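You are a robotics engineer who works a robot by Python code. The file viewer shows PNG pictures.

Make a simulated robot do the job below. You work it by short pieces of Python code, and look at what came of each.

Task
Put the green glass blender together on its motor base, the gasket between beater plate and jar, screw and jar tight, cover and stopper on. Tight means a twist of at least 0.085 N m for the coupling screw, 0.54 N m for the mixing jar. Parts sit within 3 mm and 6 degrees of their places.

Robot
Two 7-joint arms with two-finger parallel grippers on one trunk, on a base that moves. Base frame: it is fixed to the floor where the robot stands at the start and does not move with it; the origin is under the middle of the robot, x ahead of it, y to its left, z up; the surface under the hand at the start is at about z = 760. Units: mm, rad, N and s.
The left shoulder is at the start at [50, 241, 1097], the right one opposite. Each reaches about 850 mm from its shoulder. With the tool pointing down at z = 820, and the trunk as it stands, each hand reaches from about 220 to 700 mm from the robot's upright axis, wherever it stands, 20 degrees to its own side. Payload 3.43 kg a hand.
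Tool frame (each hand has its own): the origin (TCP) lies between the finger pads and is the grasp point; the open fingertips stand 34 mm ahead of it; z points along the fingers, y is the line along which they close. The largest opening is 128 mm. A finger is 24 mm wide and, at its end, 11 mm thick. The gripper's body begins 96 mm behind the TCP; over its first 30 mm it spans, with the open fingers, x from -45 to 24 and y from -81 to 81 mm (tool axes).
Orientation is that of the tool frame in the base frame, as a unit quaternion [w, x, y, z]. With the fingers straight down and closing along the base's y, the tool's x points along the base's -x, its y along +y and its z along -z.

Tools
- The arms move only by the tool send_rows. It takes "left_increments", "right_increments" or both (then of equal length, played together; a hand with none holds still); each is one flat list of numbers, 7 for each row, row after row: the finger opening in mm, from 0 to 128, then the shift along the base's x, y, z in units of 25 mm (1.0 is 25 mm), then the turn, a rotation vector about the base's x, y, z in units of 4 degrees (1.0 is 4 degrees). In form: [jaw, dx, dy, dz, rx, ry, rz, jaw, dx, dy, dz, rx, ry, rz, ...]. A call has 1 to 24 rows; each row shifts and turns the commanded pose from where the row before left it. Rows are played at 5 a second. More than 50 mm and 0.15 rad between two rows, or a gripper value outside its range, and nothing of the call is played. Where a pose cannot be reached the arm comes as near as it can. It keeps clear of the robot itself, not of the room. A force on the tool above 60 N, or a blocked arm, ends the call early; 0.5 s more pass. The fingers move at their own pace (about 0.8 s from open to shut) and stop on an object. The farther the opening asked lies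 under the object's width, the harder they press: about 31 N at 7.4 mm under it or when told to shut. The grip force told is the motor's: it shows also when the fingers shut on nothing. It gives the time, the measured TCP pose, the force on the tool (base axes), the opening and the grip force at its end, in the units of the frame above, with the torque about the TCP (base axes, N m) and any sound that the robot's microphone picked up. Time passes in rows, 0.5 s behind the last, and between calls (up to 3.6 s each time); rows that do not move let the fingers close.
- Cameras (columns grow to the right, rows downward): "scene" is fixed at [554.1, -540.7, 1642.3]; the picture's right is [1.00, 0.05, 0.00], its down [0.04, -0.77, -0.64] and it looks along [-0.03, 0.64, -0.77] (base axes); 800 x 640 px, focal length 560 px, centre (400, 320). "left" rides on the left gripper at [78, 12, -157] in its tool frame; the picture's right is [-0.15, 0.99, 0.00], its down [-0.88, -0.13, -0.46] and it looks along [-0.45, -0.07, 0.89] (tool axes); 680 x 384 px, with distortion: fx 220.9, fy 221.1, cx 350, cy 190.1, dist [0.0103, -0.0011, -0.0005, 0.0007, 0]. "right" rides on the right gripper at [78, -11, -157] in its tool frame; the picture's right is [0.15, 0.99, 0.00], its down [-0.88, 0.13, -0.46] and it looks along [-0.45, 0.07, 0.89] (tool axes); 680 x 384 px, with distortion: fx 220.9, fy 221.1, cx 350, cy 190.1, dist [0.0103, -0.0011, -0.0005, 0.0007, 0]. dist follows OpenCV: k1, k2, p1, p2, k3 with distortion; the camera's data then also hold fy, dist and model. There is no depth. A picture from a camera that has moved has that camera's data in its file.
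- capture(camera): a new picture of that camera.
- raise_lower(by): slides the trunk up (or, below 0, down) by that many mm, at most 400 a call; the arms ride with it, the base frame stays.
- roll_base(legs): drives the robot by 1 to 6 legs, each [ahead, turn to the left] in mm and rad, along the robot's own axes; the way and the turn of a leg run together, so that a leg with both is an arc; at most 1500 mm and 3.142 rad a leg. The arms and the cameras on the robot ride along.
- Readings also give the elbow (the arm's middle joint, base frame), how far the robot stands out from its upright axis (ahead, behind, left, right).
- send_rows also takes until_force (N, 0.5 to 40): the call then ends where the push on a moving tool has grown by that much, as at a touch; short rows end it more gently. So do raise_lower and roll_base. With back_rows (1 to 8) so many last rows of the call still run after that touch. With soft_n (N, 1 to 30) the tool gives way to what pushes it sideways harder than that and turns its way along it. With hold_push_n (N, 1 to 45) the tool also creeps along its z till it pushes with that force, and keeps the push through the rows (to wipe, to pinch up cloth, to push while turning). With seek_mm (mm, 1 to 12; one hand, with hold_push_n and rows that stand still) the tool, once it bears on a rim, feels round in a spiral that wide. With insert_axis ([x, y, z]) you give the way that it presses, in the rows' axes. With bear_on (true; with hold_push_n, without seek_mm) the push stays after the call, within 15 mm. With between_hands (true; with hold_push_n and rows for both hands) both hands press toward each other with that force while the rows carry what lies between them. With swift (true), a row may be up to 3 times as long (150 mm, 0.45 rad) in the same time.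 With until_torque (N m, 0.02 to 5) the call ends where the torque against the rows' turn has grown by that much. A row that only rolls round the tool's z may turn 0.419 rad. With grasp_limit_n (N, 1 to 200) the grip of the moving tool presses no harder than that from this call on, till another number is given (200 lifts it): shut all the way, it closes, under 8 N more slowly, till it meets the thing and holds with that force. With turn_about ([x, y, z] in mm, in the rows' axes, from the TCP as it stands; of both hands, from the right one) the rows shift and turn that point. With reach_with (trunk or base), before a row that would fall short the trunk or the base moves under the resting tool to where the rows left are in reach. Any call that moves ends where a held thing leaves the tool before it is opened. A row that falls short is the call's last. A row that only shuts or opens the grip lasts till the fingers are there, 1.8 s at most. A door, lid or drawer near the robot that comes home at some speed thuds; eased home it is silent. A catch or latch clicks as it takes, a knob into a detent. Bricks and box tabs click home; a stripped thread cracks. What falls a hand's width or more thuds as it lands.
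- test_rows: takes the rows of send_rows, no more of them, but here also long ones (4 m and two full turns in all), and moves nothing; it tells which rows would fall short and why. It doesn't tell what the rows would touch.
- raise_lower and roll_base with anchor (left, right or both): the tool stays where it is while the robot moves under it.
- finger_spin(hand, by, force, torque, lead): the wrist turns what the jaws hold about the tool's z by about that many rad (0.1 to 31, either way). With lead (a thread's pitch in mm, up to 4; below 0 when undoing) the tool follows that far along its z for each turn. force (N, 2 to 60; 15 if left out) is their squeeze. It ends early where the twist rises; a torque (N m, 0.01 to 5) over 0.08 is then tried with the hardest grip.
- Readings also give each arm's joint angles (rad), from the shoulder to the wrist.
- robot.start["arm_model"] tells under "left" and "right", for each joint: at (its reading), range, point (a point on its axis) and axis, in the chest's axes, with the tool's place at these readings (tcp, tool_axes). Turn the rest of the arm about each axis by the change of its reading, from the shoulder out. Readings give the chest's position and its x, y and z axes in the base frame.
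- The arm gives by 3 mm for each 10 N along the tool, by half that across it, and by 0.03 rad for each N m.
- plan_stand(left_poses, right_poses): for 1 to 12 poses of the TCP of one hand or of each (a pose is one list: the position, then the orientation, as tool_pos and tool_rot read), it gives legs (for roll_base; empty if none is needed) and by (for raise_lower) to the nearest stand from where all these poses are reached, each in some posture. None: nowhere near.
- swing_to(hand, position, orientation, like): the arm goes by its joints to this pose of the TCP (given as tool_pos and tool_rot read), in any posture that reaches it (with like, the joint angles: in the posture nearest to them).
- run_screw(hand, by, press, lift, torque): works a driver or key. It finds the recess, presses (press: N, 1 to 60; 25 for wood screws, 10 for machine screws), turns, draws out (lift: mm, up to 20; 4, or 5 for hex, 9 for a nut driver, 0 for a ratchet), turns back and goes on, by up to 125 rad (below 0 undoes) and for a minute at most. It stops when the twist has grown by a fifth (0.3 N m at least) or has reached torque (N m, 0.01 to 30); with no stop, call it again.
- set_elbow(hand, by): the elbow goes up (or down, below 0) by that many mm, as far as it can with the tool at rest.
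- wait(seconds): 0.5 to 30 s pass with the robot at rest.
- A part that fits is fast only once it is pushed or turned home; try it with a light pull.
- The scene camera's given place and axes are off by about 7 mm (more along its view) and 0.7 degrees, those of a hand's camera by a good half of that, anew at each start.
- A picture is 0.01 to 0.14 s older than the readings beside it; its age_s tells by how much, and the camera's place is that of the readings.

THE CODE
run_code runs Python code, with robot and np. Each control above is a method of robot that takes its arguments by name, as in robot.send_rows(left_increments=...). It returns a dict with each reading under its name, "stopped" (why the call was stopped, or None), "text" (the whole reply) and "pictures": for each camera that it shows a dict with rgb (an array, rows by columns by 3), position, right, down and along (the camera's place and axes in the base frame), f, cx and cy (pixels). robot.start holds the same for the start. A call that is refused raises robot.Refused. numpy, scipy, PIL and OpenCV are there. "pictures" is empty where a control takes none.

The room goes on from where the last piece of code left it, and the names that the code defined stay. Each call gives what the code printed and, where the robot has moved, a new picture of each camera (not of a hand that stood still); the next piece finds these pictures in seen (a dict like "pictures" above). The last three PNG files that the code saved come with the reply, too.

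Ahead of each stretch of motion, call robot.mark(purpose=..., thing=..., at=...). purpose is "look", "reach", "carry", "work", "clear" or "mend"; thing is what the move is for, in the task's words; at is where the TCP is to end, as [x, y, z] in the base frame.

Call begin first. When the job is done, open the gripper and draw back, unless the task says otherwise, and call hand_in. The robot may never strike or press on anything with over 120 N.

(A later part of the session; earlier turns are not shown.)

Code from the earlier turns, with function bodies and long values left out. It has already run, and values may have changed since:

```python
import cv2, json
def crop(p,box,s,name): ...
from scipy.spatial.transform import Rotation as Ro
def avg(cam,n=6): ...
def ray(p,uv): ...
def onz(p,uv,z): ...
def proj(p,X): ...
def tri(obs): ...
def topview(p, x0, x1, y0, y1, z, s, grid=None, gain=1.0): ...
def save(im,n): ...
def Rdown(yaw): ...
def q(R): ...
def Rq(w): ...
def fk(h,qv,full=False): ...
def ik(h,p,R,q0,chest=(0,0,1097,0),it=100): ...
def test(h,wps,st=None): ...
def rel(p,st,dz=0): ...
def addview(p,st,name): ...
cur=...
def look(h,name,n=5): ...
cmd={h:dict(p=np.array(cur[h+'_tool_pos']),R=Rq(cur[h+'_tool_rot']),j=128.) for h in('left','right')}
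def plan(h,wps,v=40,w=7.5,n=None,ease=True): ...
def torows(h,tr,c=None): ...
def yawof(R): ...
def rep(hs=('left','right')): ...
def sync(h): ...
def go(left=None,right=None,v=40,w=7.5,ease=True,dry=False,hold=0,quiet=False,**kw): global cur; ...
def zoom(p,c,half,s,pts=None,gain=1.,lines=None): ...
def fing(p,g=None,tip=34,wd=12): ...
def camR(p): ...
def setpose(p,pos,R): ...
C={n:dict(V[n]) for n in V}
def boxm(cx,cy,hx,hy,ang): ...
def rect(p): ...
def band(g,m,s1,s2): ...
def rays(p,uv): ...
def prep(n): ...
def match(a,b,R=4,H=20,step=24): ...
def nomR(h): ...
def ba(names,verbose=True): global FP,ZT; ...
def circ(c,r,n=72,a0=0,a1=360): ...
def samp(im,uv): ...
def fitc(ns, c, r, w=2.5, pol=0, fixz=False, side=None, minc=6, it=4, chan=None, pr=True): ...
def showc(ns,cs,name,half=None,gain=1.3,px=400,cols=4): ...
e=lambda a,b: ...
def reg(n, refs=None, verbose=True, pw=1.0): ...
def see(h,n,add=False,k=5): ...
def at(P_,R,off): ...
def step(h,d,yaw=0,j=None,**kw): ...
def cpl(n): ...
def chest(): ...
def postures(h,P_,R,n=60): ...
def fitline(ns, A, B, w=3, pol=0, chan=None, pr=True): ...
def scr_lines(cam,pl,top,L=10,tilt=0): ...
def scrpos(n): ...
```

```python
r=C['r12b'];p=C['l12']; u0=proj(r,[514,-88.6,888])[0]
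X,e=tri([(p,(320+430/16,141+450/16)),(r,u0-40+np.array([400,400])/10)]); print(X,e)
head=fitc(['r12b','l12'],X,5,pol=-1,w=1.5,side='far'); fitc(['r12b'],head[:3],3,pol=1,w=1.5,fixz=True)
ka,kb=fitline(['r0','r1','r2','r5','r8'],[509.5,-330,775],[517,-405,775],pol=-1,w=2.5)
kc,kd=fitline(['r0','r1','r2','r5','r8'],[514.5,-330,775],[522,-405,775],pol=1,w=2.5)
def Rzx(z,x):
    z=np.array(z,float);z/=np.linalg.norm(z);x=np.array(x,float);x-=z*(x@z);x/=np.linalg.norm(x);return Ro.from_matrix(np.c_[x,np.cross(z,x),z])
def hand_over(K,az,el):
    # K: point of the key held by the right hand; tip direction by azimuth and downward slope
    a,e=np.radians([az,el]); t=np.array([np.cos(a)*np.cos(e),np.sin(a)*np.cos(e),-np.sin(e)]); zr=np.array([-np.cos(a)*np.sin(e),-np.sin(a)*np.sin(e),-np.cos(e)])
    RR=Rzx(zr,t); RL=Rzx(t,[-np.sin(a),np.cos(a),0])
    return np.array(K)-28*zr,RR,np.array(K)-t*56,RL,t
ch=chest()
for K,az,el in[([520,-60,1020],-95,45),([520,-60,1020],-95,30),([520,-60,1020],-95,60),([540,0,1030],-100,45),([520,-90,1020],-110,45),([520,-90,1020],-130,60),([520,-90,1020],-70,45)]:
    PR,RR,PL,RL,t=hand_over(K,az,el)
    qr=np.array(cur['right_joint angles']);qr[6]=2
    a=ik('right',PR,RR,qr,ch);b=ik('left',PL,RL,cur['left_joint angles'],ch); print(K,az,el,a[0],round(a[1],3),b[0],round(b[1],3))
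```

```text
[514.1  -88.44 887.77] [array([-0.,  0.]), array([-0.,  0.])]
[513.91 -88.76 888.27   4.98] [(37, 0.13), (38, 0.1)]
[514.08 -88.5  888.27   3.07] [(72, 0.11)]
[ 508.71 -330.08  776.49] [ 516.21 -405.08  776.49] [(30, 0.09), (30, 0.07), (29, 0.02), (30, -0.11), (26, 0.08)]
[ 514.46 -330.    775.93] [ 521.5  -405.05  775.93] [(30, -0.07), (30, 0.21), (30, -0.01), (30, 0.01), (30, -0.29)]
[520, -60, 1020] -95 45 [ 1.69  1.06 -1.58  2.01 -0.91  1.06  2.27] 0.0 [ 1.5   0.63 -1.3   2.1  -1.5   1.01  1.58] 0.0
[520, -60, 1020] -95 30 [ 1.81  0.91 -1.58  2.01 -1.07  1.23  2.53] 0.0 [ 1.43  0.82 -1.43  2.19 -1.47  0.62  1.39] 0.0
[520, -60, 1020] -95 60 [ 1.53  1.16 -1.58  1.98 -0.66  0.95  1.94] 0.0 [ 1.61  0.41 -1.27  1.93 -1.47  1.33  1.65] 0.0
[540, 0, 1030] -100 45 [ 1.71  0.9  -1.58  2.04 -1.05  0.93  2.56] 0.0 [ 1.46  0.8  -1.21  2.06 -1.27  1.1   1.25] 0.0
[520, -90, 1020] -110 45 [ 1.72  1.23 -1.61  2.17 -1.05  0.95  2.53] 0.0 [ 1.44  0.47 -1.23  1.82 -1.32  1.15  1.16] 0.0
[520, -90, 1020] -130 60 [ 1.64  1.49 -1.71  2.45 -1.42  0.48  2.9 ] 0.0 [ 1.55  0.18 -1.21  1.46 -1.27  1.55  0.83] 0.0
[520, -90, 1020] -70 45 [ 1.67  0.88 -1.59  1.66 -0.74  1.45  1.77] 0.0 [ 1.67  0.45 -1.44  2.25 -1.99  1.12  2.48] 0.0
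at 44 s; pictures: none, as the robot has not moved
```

```python
kA=(ka+kc)/2;kB=(kb+kd)/2;kA[2]=kB[2]=776.2; kt=(kA-kB)/np.linalg.norm(kA-kB); kyaw=np.degrees(np.arctan2(-kt[1],-kt[0])); print(kyaw)
KG=kA-kt*32.7; print(KG)
PR,RR,PL,RL,tt=hand_over([520,-75,1010],-92,45)
cmd['left']['p']=cmd['left']['p']+[.3,-.2,.5]
Pl=cmd['left']['p']
WL=[(Pl+[0,0,30],),(Pl+[0,10,70],Ro.from_rotvec((RL*cmd['left']['R'].inv()).as_rotvec()*.12)*cmd['left']['R']),(PL-tt*80,RL,24)]
WR=[(KG+[0,0,62],Rdown(kyaw),24)]
if go(left=WL,right=WR,dry=True):
    robot.mark(purpose='reach',thing='hex key',at=[515,-362,803])
    go(left=WL,right=WR,grasp_limit_n=200)
    p=see('right','r13',True); see('left','l13')
    save(topview(p,485,575,-440,-300,776.2,9,10,gain=1.3),'a.png')
```

```text
-84.4673531661298
[ 514.74 -362.59  776.2 ]
14 rows: every row is in reach
left pos [ 523.1   19.3 1106. ] err [-0.26 -1.81 -0.17] rerr [-0.18  0.1  -0.15] yaw 177.8 
  F [0.1, 0.1, -0.3] M [0.02, 0.02, -0.03] gap 24.9 grip 0.1 q [1.468, 0.716, -1.073, 2.154, -1.428, 1.183, 1.618] elbow [537.4, 462.9, 1153.8]
right pos [ 516.2 -363.4  837.7] err [ 1.46 -0.81 -0.5 ] rerr [-0.02  0.32  0.14] yaw -84.3 
  F [-0.8, 0.1, -1.1] M [0.0, 0.0, 0.01] gap 25.2 grip 0.0 q [1.55, 1.159, -1.847, 1.716, -1.621, 1.285, -1.307] elbow [241.6, -449.5, 1159.9]
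t 47.2 stopped None chest [158.8, 99.2, 1169.1] {"left joints allow a turn about the tool's z of": [4.538, -1.396], "right joints allow a turn about the tool's z of": [4.189, -1.571]}
r13 seen tcp [ 516.46 -363.29  837.18] minus reading [ 0.3  -0.21 -0.04 -0.01  0.01 -0.  ] +- [0.03 0.07 0.05 0.03 0.01 0.01] n 511 0.5 | minus cmd [ 1.72 -0.71 -1.02] [0.01 0.31 0.13]
l13 seen tcp [ 523.52   19.67 1106.63] minus reading [-0.13 -0.19  0.09  0.01  0.05  0.07] +- [0.23 0.14 0.07 0.02 0.04 0.  ] n 1037 0.66 | minus cmd [ 0.17 -1.43  0.46] [-0.15  0.17 -0.02]
at 47 s; pictures: scene, right, left, a.png
```

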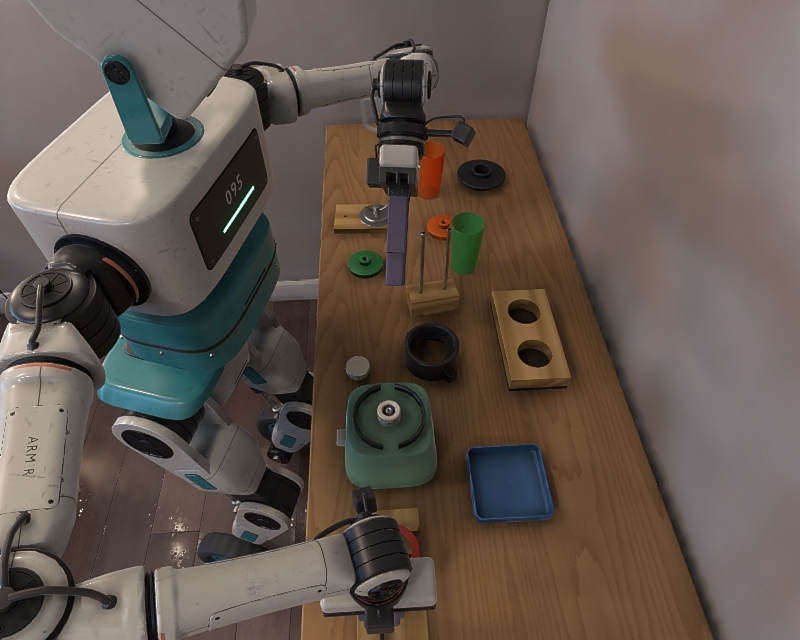

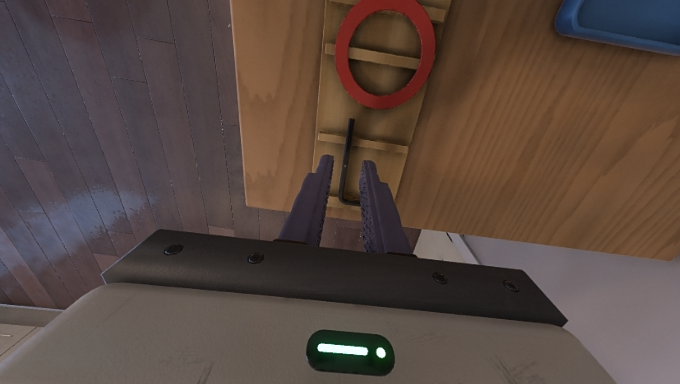

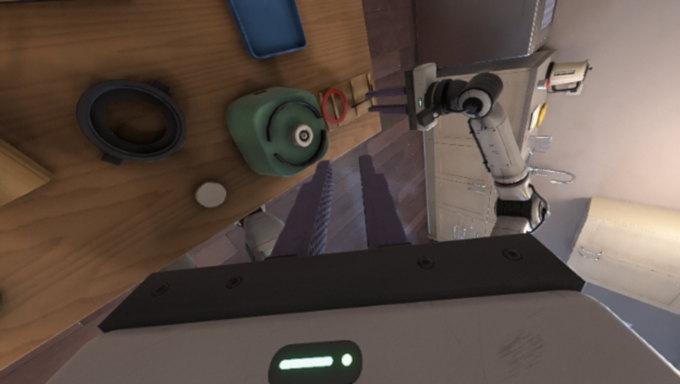

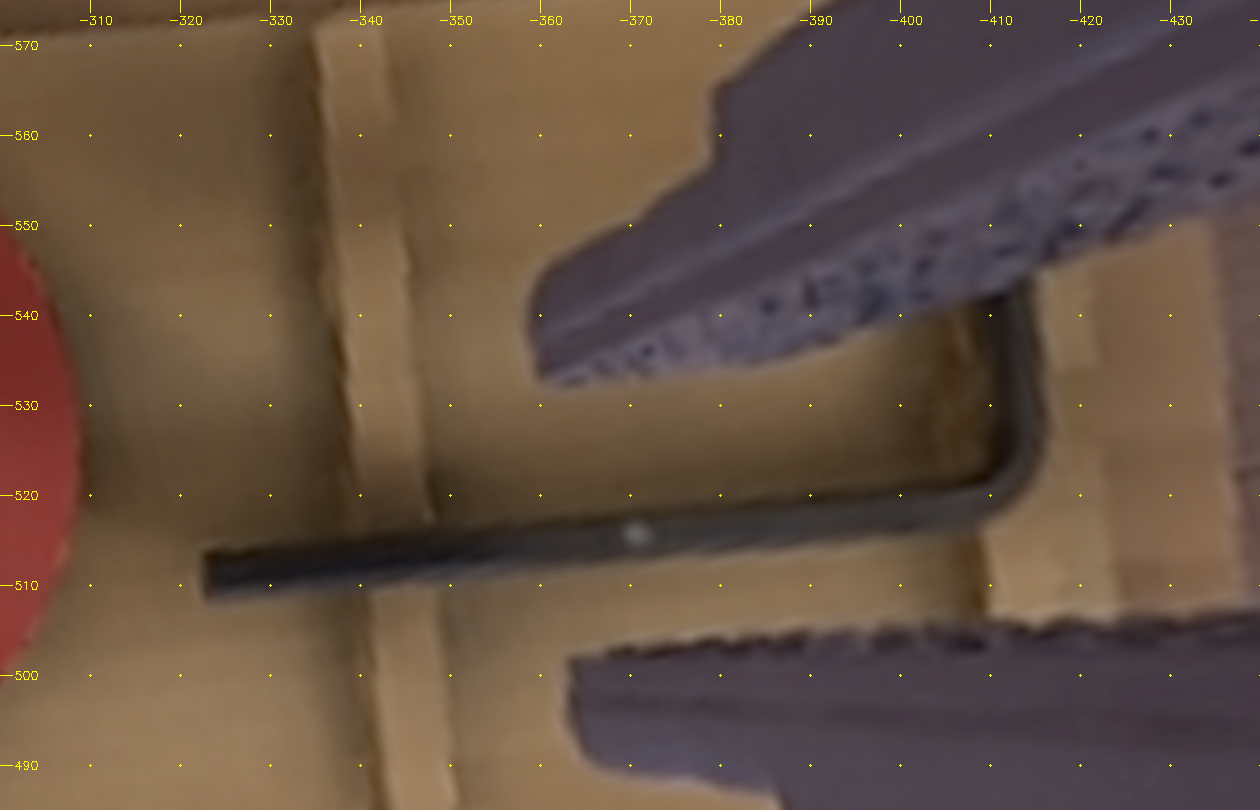

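```python
KT=kA+kt*7.5  # tip
KG=KT-kt*42.5
cmd['right']['p']=cmd['right']['p']+[1.0,-.3,-.5]; cmd['right']['R']=Ro.from_rotvec([0,.25,.1],degrees=True)*cmd['right']['R']
go(right=[(KG+[0,0,27],Rdown(kyaw),16)],v=14)
p=see('right','r14')
print('key in tool',p['vr'].inv().apply(KG-p['vt']))
```

```text
right pos [ 515.1 -364.1  805.8] err [0.14 0.78 2.6 ] rerr [ 0.08 -0.08 -0.26] yaw -84.7 
  F [-0.4, -0.3, -0.4] M [0.01, 0.01, -0.01] gap 15.1 grip 0.0 q [1.48, 1.141, -1.864, 1.682, -1.655, 1.201, -1.302] elbow [245.3, -444.2, 1150.1]
t 48.8 stopped None chest [158.8, 99.2, 1169.1] {"right joints allow a turn about the tool's z of": [4.189, -1.571]}
r14 seen tcp [ 515.46 -364.99  804.45] minus reading [ 0.16 -0.32 -0.61 -0.04  0.05 -0.  ] +- [0.02 0.06 0.05 0.02 0.01 0.01] n 531 0.47 | minus cmd [ 0.5  -0.12  1.25] [ 0.05 -0.07 -0.29]
key in tool [ 0.14 -0.52 28.25]
at 49 s; pictures: scene, right
```

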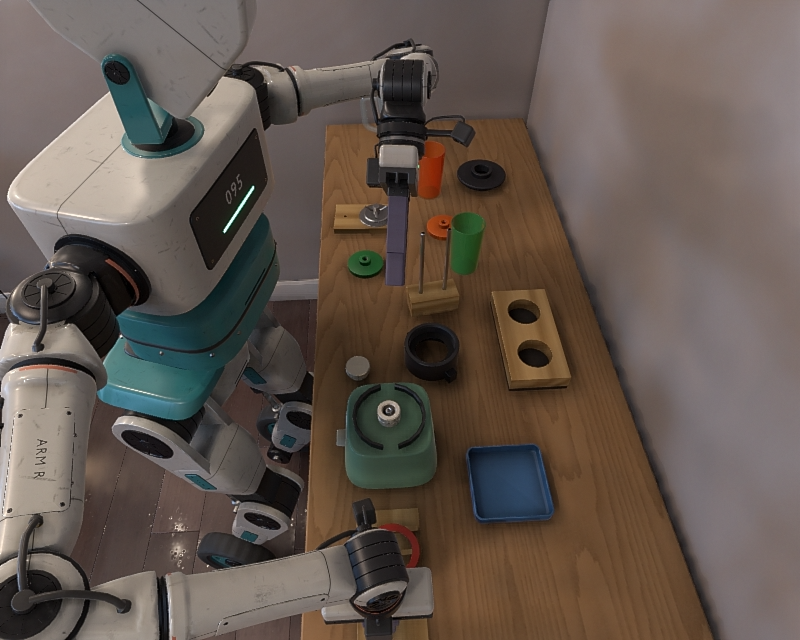

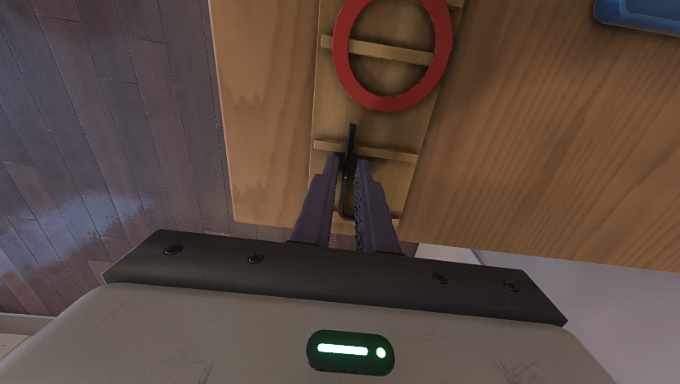

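```python
step('right',[0,0,0],j=0)
p=see('right','r15'); keypick=(p['vt'].copy(),p['vr'])
a=zoom(p,(348,175),(30,60),8,gain=1.6)
if cur['right_finger_gap']>2:
    robot.mark(purpose='carry',thing='hex key',at=[float(v) for v in PR.round()])
    step('right',[0,0,40],v=20)
    p=see('right','r16'); l=see('left','l14')
    save(np.hstack([a,zoom(p,(348,175),(30,60),8,gain=1.6),zoom(l,proj(l,p['vt']-[0,0,28])[0],(15,20),24,gain=1.5)]),'a.png')
```

```text
right pos [ 515.1 -364.1  805.8] err [0.14 0.78 2.6 ] rerr [ 0.08 -0.08 -0.26] yaw -84.7 
  F [0.2, 0.5, 0.6] M [0.05, 0.02, 0.01] gap 4.6 grip 31.3 q [1.48, 1.141, -1.864, 1.682, -1.655, 1.201, -1.302] elbow [245.3, -444.2, 1150.1]
t 49.4 stopped None chest [158.8, 99.2, 1169.0] {'left_mean force': [0.16, 0.03, 0.13], 'right_mean force': [-0.08, 0.07, -0.38], "right joints allow a turn about the tool's z of": [4.189, -1.571]}
r15 seen tcp [ 515.44 -365.    804.45] minus reading [ 0.13 -0.28 -0.65 -0.05  0.05 -0.01] +- [0.02 0.05 0.04 0.02 0.01 0.01] n 531 0.49 | minus cmd [ 0.48 -0.12  1.25] [ 0.05 -0.08 -0.3 ]
right pos [ 514.1 -363.7  841.7] err [-0.86  1.18 -1.5 ] rerr [ 0.08 -0.08 -0.43] yaw -84.9 
  F [1.1, -0.3, -0.3] M [-0.01, 0.01, 0.02] gap 4.6 grip 31.2 q [1.541, 1.175, -1.824, 1.728, -1.627, 1.293, -1.3] elbow [236.5, -448.0, 1160.9]
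t 50.7 stopped None chest [158.8, 99.2, 1169.0] {"right joints allow a turn about the tool's z of": [4.189, -1.571]}
r16 seen tcp [ 515.2  -364.17  841.  ] minus reading [ 0.63 -0.09 -0.13 -0.07 -0.    0.08] +- [0.02 0.06 0.04 0.02 0.01 0.01] n 622 0.53 | minus cmd [ 0.24  0.71 -2.2 ] [ 0.07 -0.08 -0.3 ]
l14 seen tcp [ 523.38   19.65 1106.56] minus reading [-0.14 -0.15  0.06  0.03  0.02  0.03] +- [0.23 0.14 0.07 0.02 0.04 0.  ] n 1040 0.67 | minus cmd [ 0.03 -1.46  0.39] [-0.1   0.16  0.01]
at 51 s; pictures: scene, right, a.png
```

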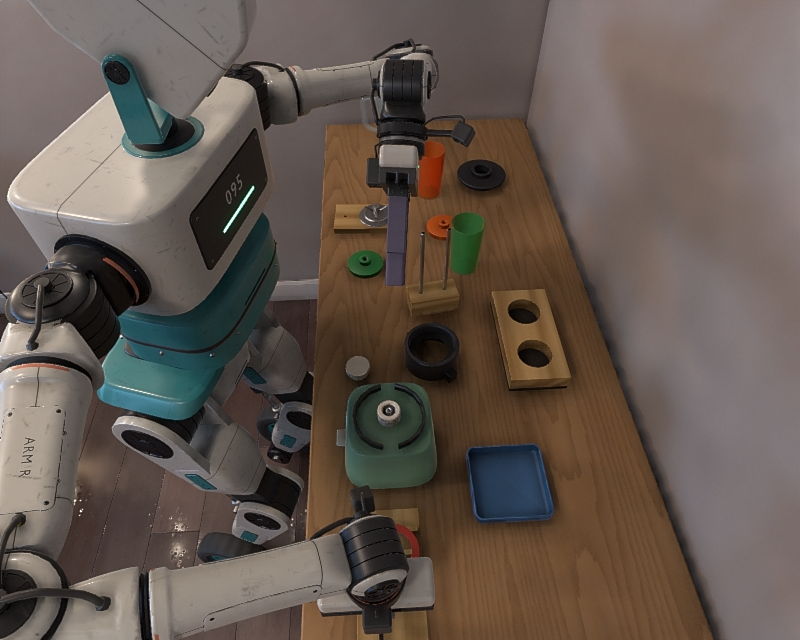

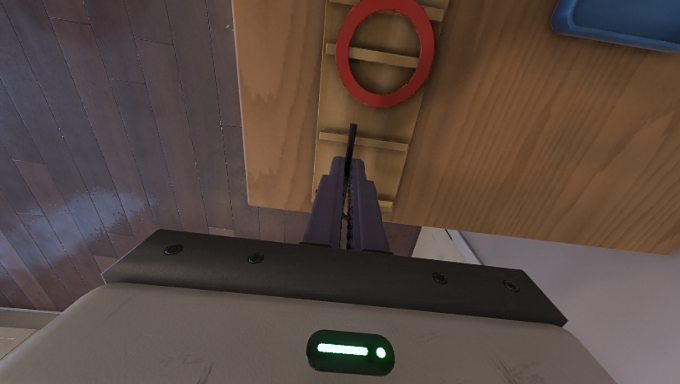

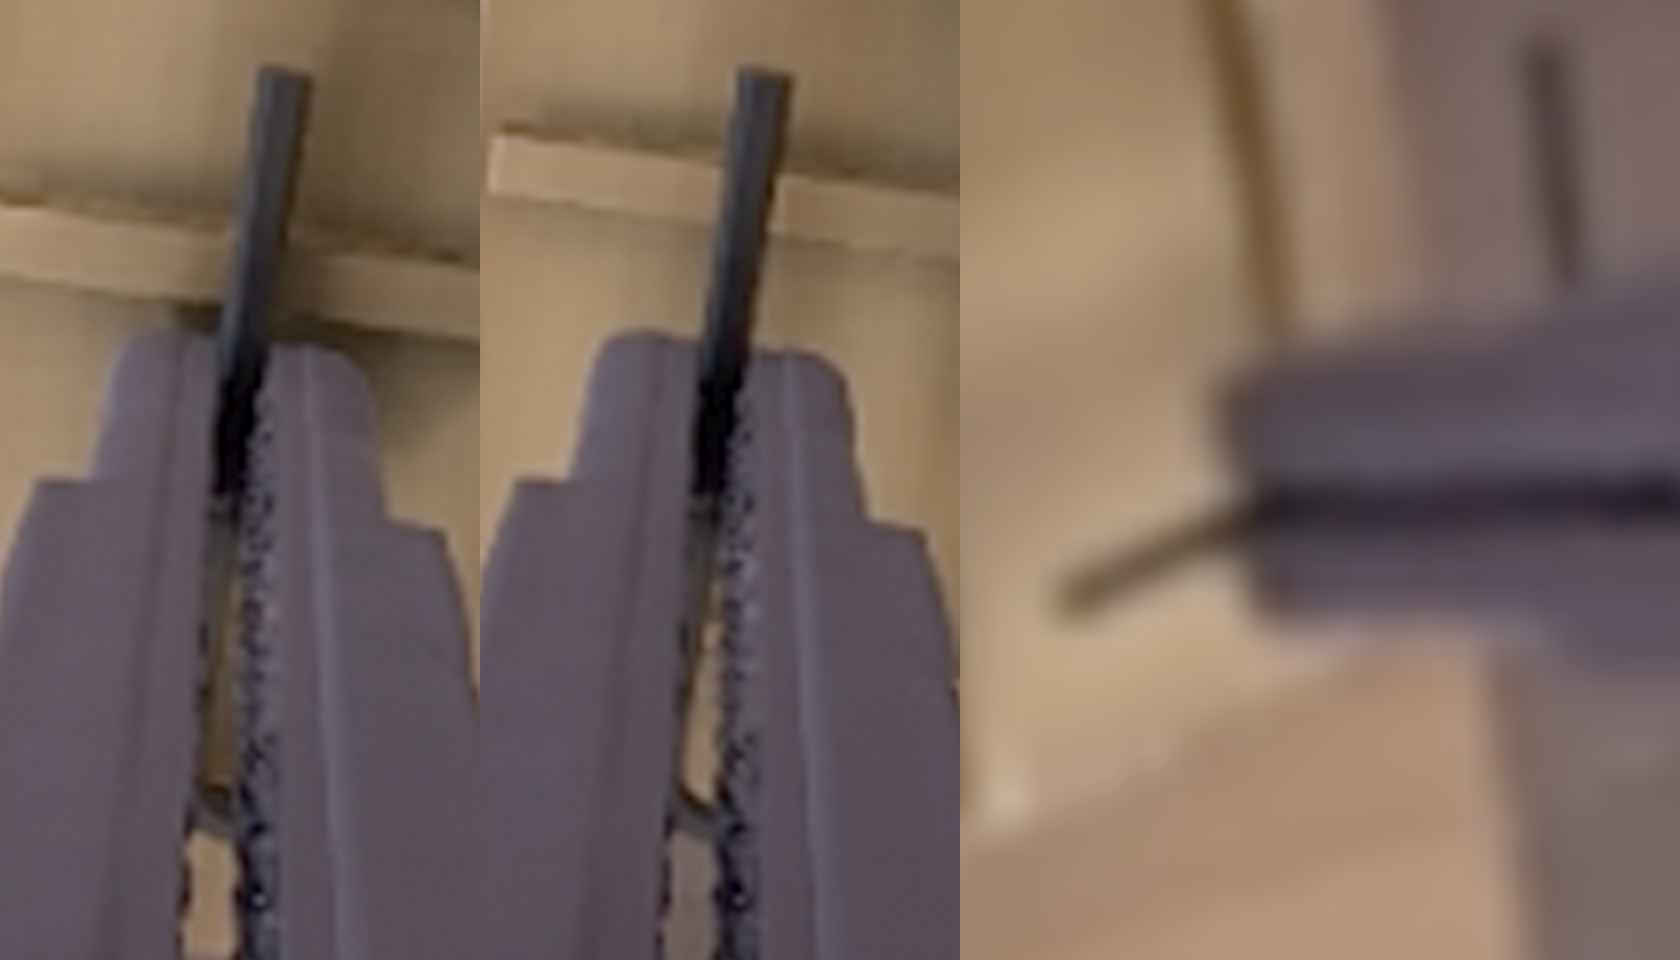

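```python
from scipy.spatial import cKDTree
def boxpts(x0,x1,y0,y1,z0,z1,s=8):
    g=np.meshgrid(*[np.linspace(a,b,max(2,int(abs(b-a)/s)+1)) for a,b in((x0,x1),(y0,y1),(z0,z1))]); return np.stack(g,-1).reshape(-1,3)
def handpts(h,j):
    sg=1 if h=='left' else -1
    return np.vstack([boxpts(-12,12,s*j/2,s*(j/2+11),0,34,4) for s in(1,-1)]+[boxpts(-12,12,s*j/2,s*(j/2+18),-96,0) for s in(1,-1)]+[boxpts(-45,24,-81,81,-160,-96,12),boxpts(-60,45,-45,45,-285,-160,15),boxpts(50,105,sg*12-25,sg*12+25,-200,-140,12)])
def clear(trl,trr):
    out=[]
    for a,b in zip(trl,trr):
        A=a[0]+a[1].apply(handpts('left',max(a[2],5)));B=b[0]+b[1].apply(handpts('right',max(b[2],5))); out.append(cKDTree(A).query(B)[0].min())
    return np.array(out).round()
tv=(RR*Rdown(-272).inv()).as_rotvec(); print(np.degrees(tv))
P0=cmd['right']['p']
def keypath(P0,PR):
    return [(P0+(PR-P0)*[u,u**1.4,1-(1-u)**1.8],Ro.from_rotvec(tv*u)*Rdown(kyaw+(-272-kyaw)*u)) for u in np.linspace(0,1,13)]
WR=keypath(P0,PR)[1:]
tr=plan('right',WR,w=8.3); c=cmd['left']; print(len(tr),clear([(c['p'],c['R'],c['j'])]*len(tr),tr))
go(right=WR,w=8.3,dry=True)
n=len(WR); 
print(robot.test_rows(right_increments=torows('right',[(a,b,0) for a,b in WR]+[(PR,RR,0)]*2),left_increments=torows('left',[(c['p'],c['R'],24)]*n+[(PL-tt*30,RL,24),(PL+tt*5,RL,24)]))['text'])
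```

```text
[44.97 -1.57  0.  ]
26 [246. 246. 243. 239. 237. 234. 235. 238. 240. 228. 218. 210. 204. 195. 183. 172. 164. 157. 151. 147. 136. 123. 111. 100.  93.  90.]
26 rows: every row is in reach
every row is in reach
at 51 s; pictures: scene
```

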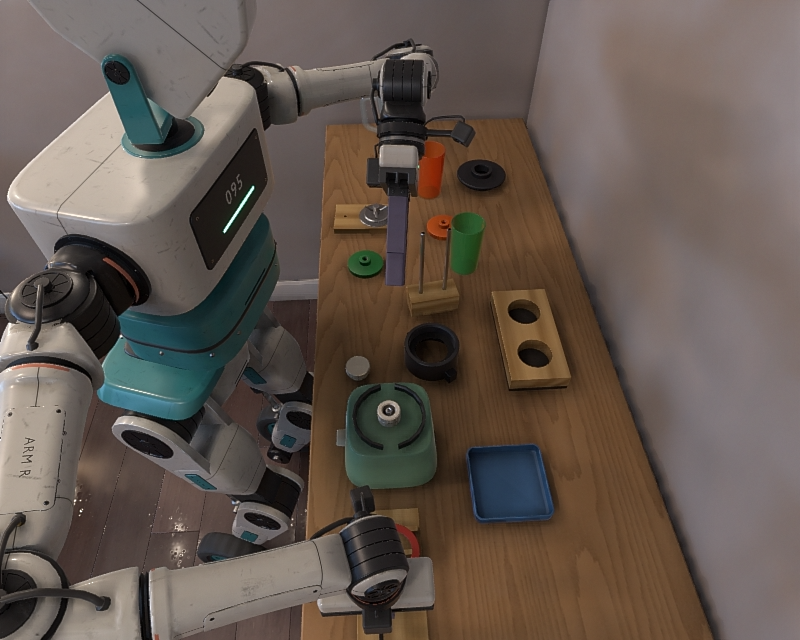

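```python
go(right=WR,w=8.2,ease=False)
r=see('right','r17');l=see('left','l15');s=see('scene','s4')
KEY=np.array([[42.7,0,28.25],[-42,0,28.25],[-46.5,2,28.25],[-48.5,6,28.25],[-48.5,32.5,28.25]])
def keyshow(r,cams,KEY=KEY,name='a.png',hs=(55,55,70)):
    X=r['vt']+r['vr'].apply(KEY)
    save(np.vstack([np.hstack([cv2.resize(zoom(c,proj(c,X).mean(0),hh,280/hh,gain=1.5,lines=[proj(c,X)] if k else None),(560,560)) for c,hh in zip(cams,hs)]) for k in(0,1)]),name)
keyshow(r,[r,l,s],hs=(75,40,50))
```

```text
right pos [ 516.   -94.4 1028.3] err [-3.31  0.39 -1.5 ] rerr [ 0.08  0.21 -0.19] yaw 87.6 
  F [0.1, -0.7, -0.3] M [-0.03, 0.02, 0.02] gap 4.6 grip 31.6 q [1.868, 1.061, -1.84, 1.972, -0.775, 1.033, 2.089] elbow [265.2, -437.9, 1215.7]
t 55.9 stopped None chest [157.9, 98.1, 1166.5] {"right joints allow a turn about the tool's z of": [1.222, -5.236]}
r17 seen tcp [ 516.01  -93.48 1028.8 ] minus reading [ 0.05  0.13  0.42  0.    0.06 -0.09] +- [0.09 0.11 0.08 0.01 0.01 0.01] n 784 0.74 | minus cmd [-3.3   1.31 -1.  ] [ 0.09  0.33 -0.27]
l15 seen tcp [ 523.26   19.73 1106.61] minus reading [-0.22 -0.17  0.22 -0.03  0.02  0.08] +- [0.27 0.17 0.07 0.02 0.04 0.01] n 988 0.65 | minus cmd [-0.09 -1.38  0.44] [-0.09  0.14  0.01]
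at 56 s; pictures: scene, right, a.png
```

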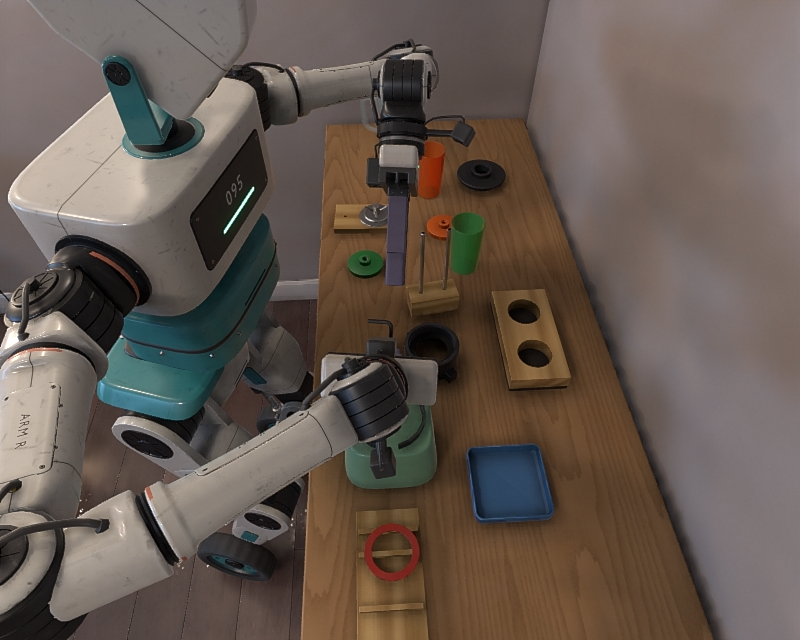

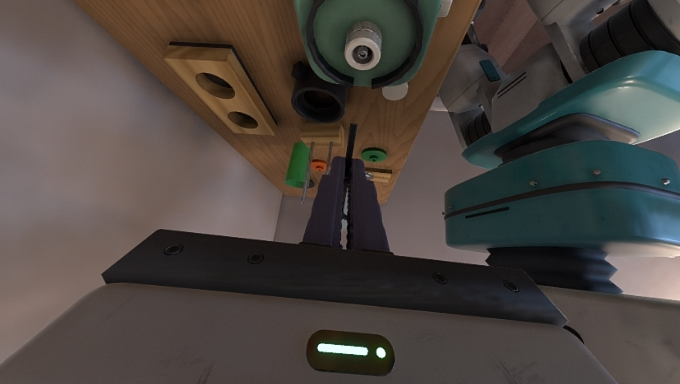

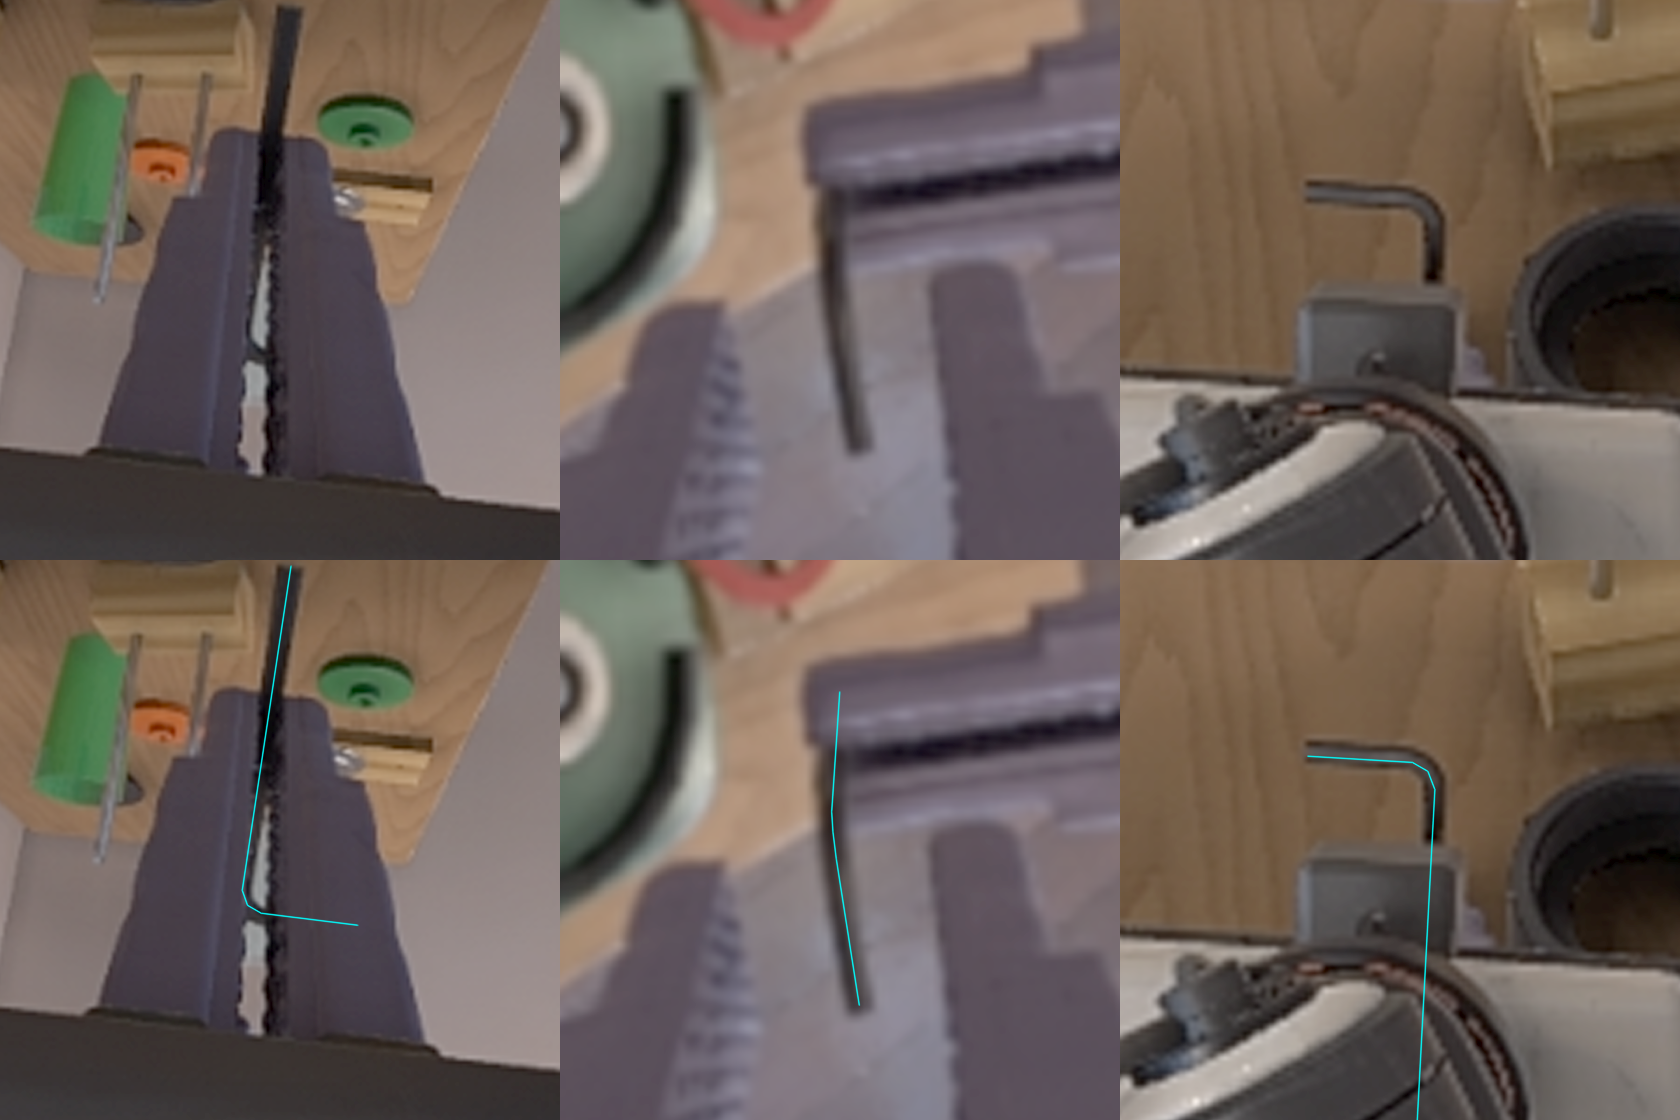

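```python
robot.mark(purpose='reach',thing='hex key',at=[float(v) for v in PL.round()])
Rrl=Ro.from_matrix(np.c_[[0,-1,0],[0,0,-1],[1,0,0]]); print((RR*Rrl*RL.inv()).magnitude())
r=C['r17']
cmd['left']['p']=cmd['left']['p']+[0,-.7,.3]; cmd['left']['R']=Ro.from_rotvec([-.1,.14,0],degrees=True)*cmd['left']['R']
Tp=r['vt']+r['vr'].apply([-57,0,28.6])+[1,0,0]; TR=r['vr']*Rrl
go(left=[(Tp,TR,20)],v=22,hold=1)
r=see('right','r18');l=see('left','l16')
KEY[:,2]=28.6
def keyinleft(r,l): return l['vr'].inv().apply(r['vt']+r['vr'].apply(KEY)-l['vt'])
print(keyinleft(r,l))
keyshow(r,[r,l,see('scene','s5')],hs=(75,40,50))
```

```text
1.6470172977233504e-16
left pos [ 519.8  -34.5 1045.4] err [ 0.27 -1.47 -3.56] rerr [ 0.09 -0.34  0.16] yaw 177.9 
  F [0.1, 0.1, 0.4] M [-0.01, 0.0, 0.0] gap 20.4 grip 0.1 q [1.386, 0.567, -1.211, 2.108, -1.656, 1.093, 1.682] elbow [551.4, 419.2, 1126.1]
t 57.6 stopped None chest [158.0, 98.0, 1166.4] {"left joints allow a turn about the tool's z of": [4.538, -1.396]}
r18 seen tcp [ 516.31  -94.07 1029.11] minus reading [-0.18  0.95  0.21  0.01 -0.04  0.03] +- [0.09 0.12 0.09 0.01 0.01 0.01] n 771 0.74 | minus cmd [-3.    0.72 -0.69] [ 0.1   0.15 -0.13]
l16 seen tcp [ 519.88  -33.52 1046.78] minus reading [ 0.31  0.69  0.38 -0.07  0.07 -0.02] +- [0.2  0.13 0.06 0.02 0.04 0.01] n 910 0.65 | minus cmd [ 0.35 -0.49 -2.18] [-0.05 -0.18  0.12]
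[[ -1.25   1.78  98.03]
 [ -1.27   1.86  13.33]
 [ -3.27   1.86   8.83]
 [ -7.27   1.86   6.83]
 [-33.77   1.87   6.83]]
at 58 s; pictures: scene, left, a.png
```

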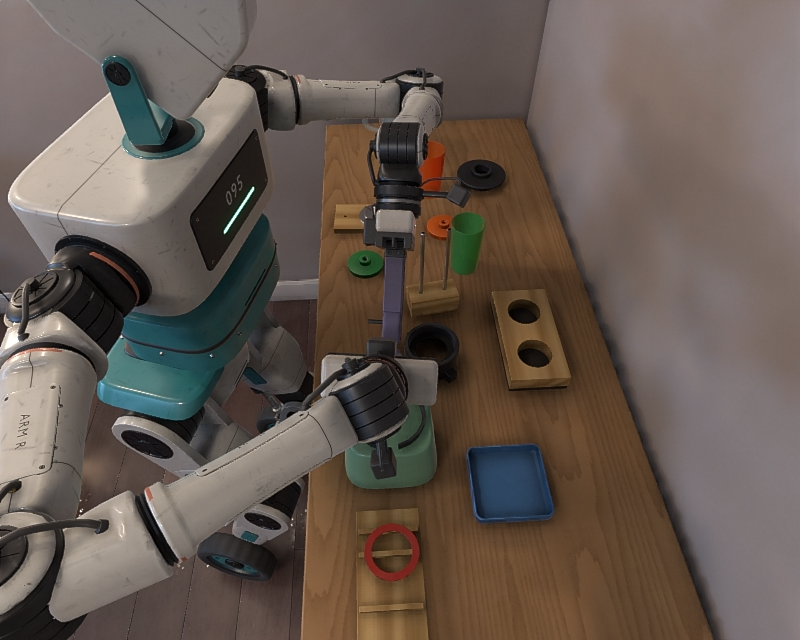

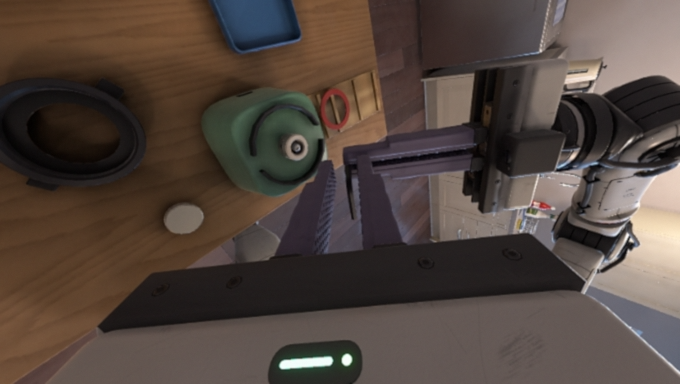

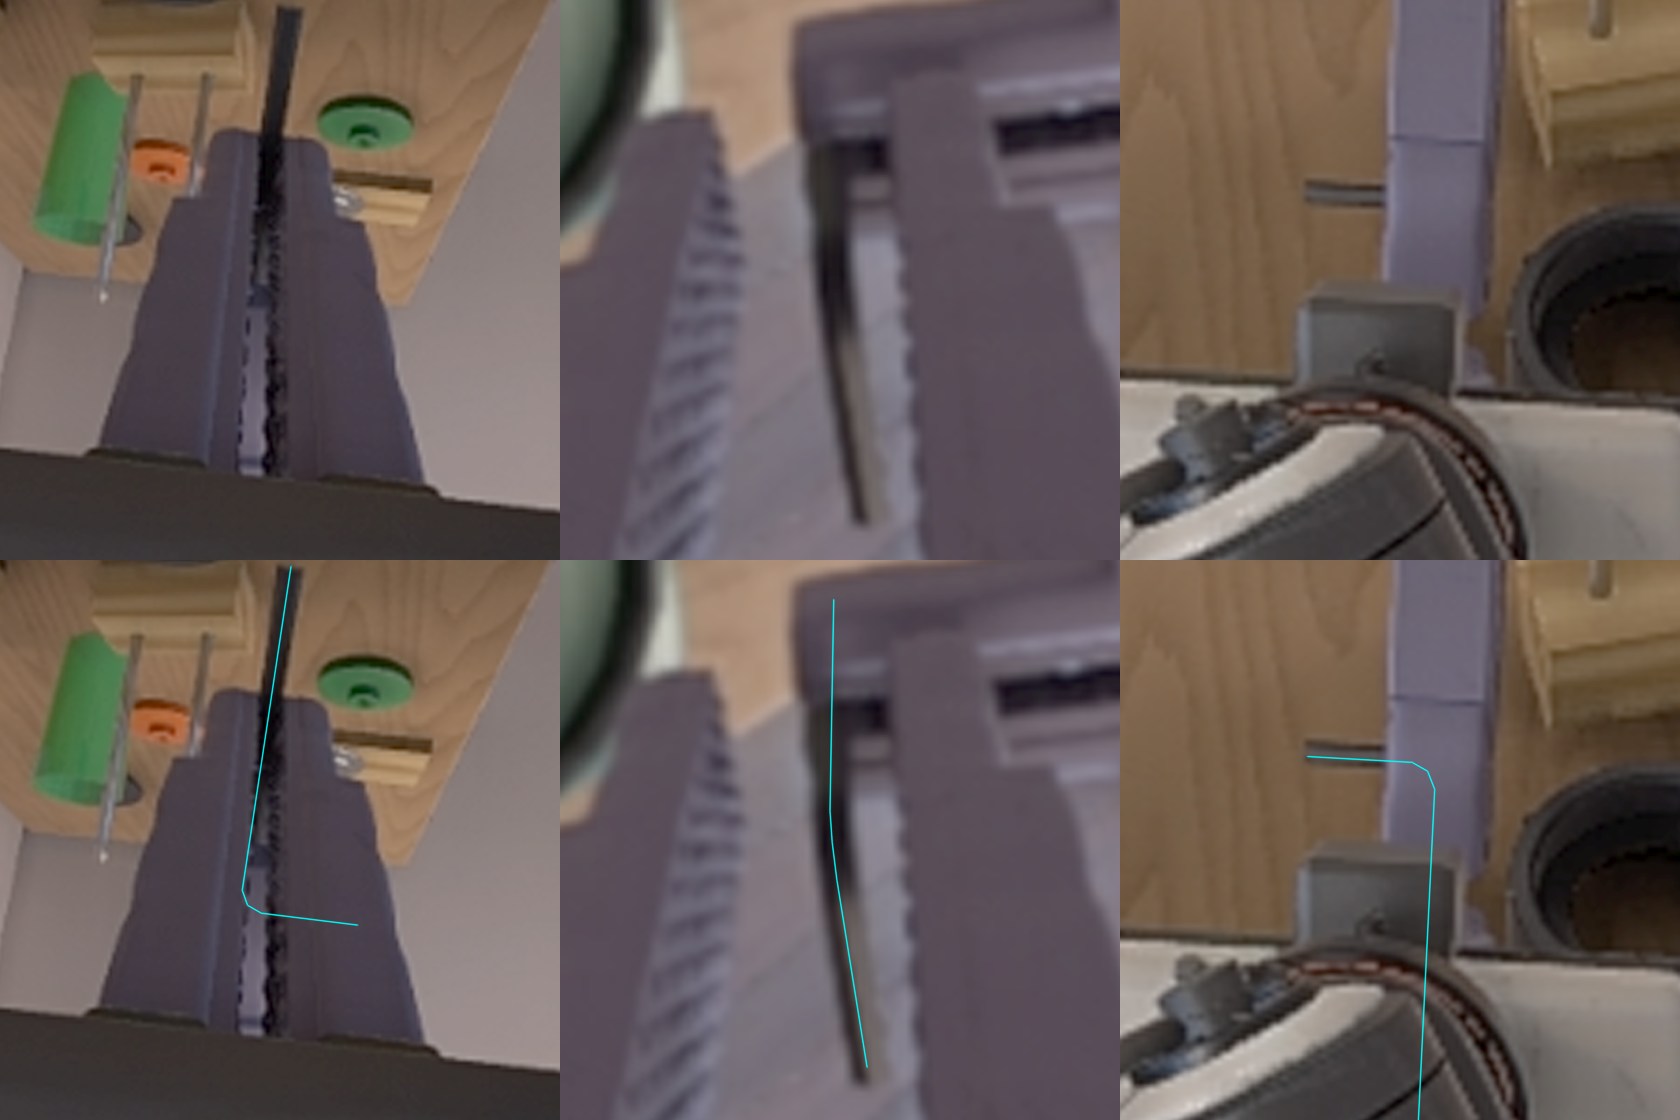

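```python
step('left',cmd['left']['R'].apply([-1.2,1.6,4]),j=16,hold=1,quiet=True)
r=see('right','r19');l=see('left','l17'); k=keyinleft(r,l); print(k)
if abs(k[1,0])<1.1 and abs(k[1,1])<1.2:
    step('left',[0,0,0],j=0,quiet=True); rep()
    r=see('right','r20');l=see('left','l18'); KL=keyinleft(r,l); print(KL)
    keyshow(r,[r,l,see('scene','s6')],hs=(75,40,50))
```

```text
r19 seen tcp [ 516.37  -94.1  1029.08] minus reading [-0.08  0.92  0.18  0.01 -0.03  0.03] +- [0.09 0.11 0.09 0.01 0.01 0.01] n 779 0.72 | minus cmd [-2.94  0.69 -0.72] [ 0.1   0.16 -0.13]
l17 seen tcp [ 518.17  -38.08 1045.71] minus reading [-0.14  0.   -0.32 -0.07  0.08 -0.01] +- [0.21 0.14 0.06 0.02 0.04 0.01] n 902 0.66 | minus cmd [ 0.01 -1.14 -1.56] [-0.04 -0.19  0.12]
[[  0.33  -0.72  94.04]
 [  0.32  -0.65   9.34]
 [ -1.68  -0.65   4.84]
 [ -5.68  -0.65   2.84]
 [-32.18  -0.63   2.84]]
left pos [ 518.9  -36.9 1045.5] err [ 0.74  0.04 -1.77] rerr [ 0.09 -0.34  0.16] yaw 177.9 
  F [0.4, 0.8, -0.9] M [-0.02, 0.02, -0.01] gap 4.4 grip 30.8 q [1.386, 0.553, -1.216, 2.105, -1.667, 1.093, 1.695] elbow [549.8, 416.7, 1126.5]
right pos [ 517.   -94.5 1028.9] err [-2.31  0.29 -0.9 ] rerr [ 0.08  0.21 -0.19] yaw 87.6 
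  F [-0.3, -0.2, 0.0] M [0.03, -0.01, -0.01] gap 4.6 grip 31.0 q [1.866, 1.061, -1.838, 1.97, -0.775, 1.035, 2.084] elbow [265.7, -432.8, 1208.9]
t 59.2 stopped None chest [158.0, 98.0, 1166.4] {'left_mean force': [0.26, 0.12, -0.1], 'right_mean force': [0.09, 0.13, -0.17], "left joints allow a turn about the tool's z of": [4.712, -1.396]}
r20 seen tcp [ 516.39  -94.23 1029.13] minus reading [-0.07  0.88  0.19  0.   -0.03  0.02] +- [0.09 0.12 0.09 0.01 0.01 0.01] n 750 0.75 | minus cmd [-2.92  0.55 -0.67] [ 0.09  0.17 -0.14]
l18 seen tcp [ 518.18  -38.03 1045.56] minus reading [-0.24 -0.07 -0.35 -0.05  0.05 -0.01] +- [0.21 0.14 0.06 0.02 0.04 0.01] n 904 0.68 | minus cmd [ 0.02 -1.09 -1.71] [-0.02 -0.21  0.12]
[[  0.31  -0.4   94.04]
 [  0.35  -0.39   9.34]
 [ -1.65  -0.38   4.84]
 [ -5.65  -0.38   2.84]
 [-32.15  -0.36   2.83]]
at 59 s; pictures: scene, left, a.png
```

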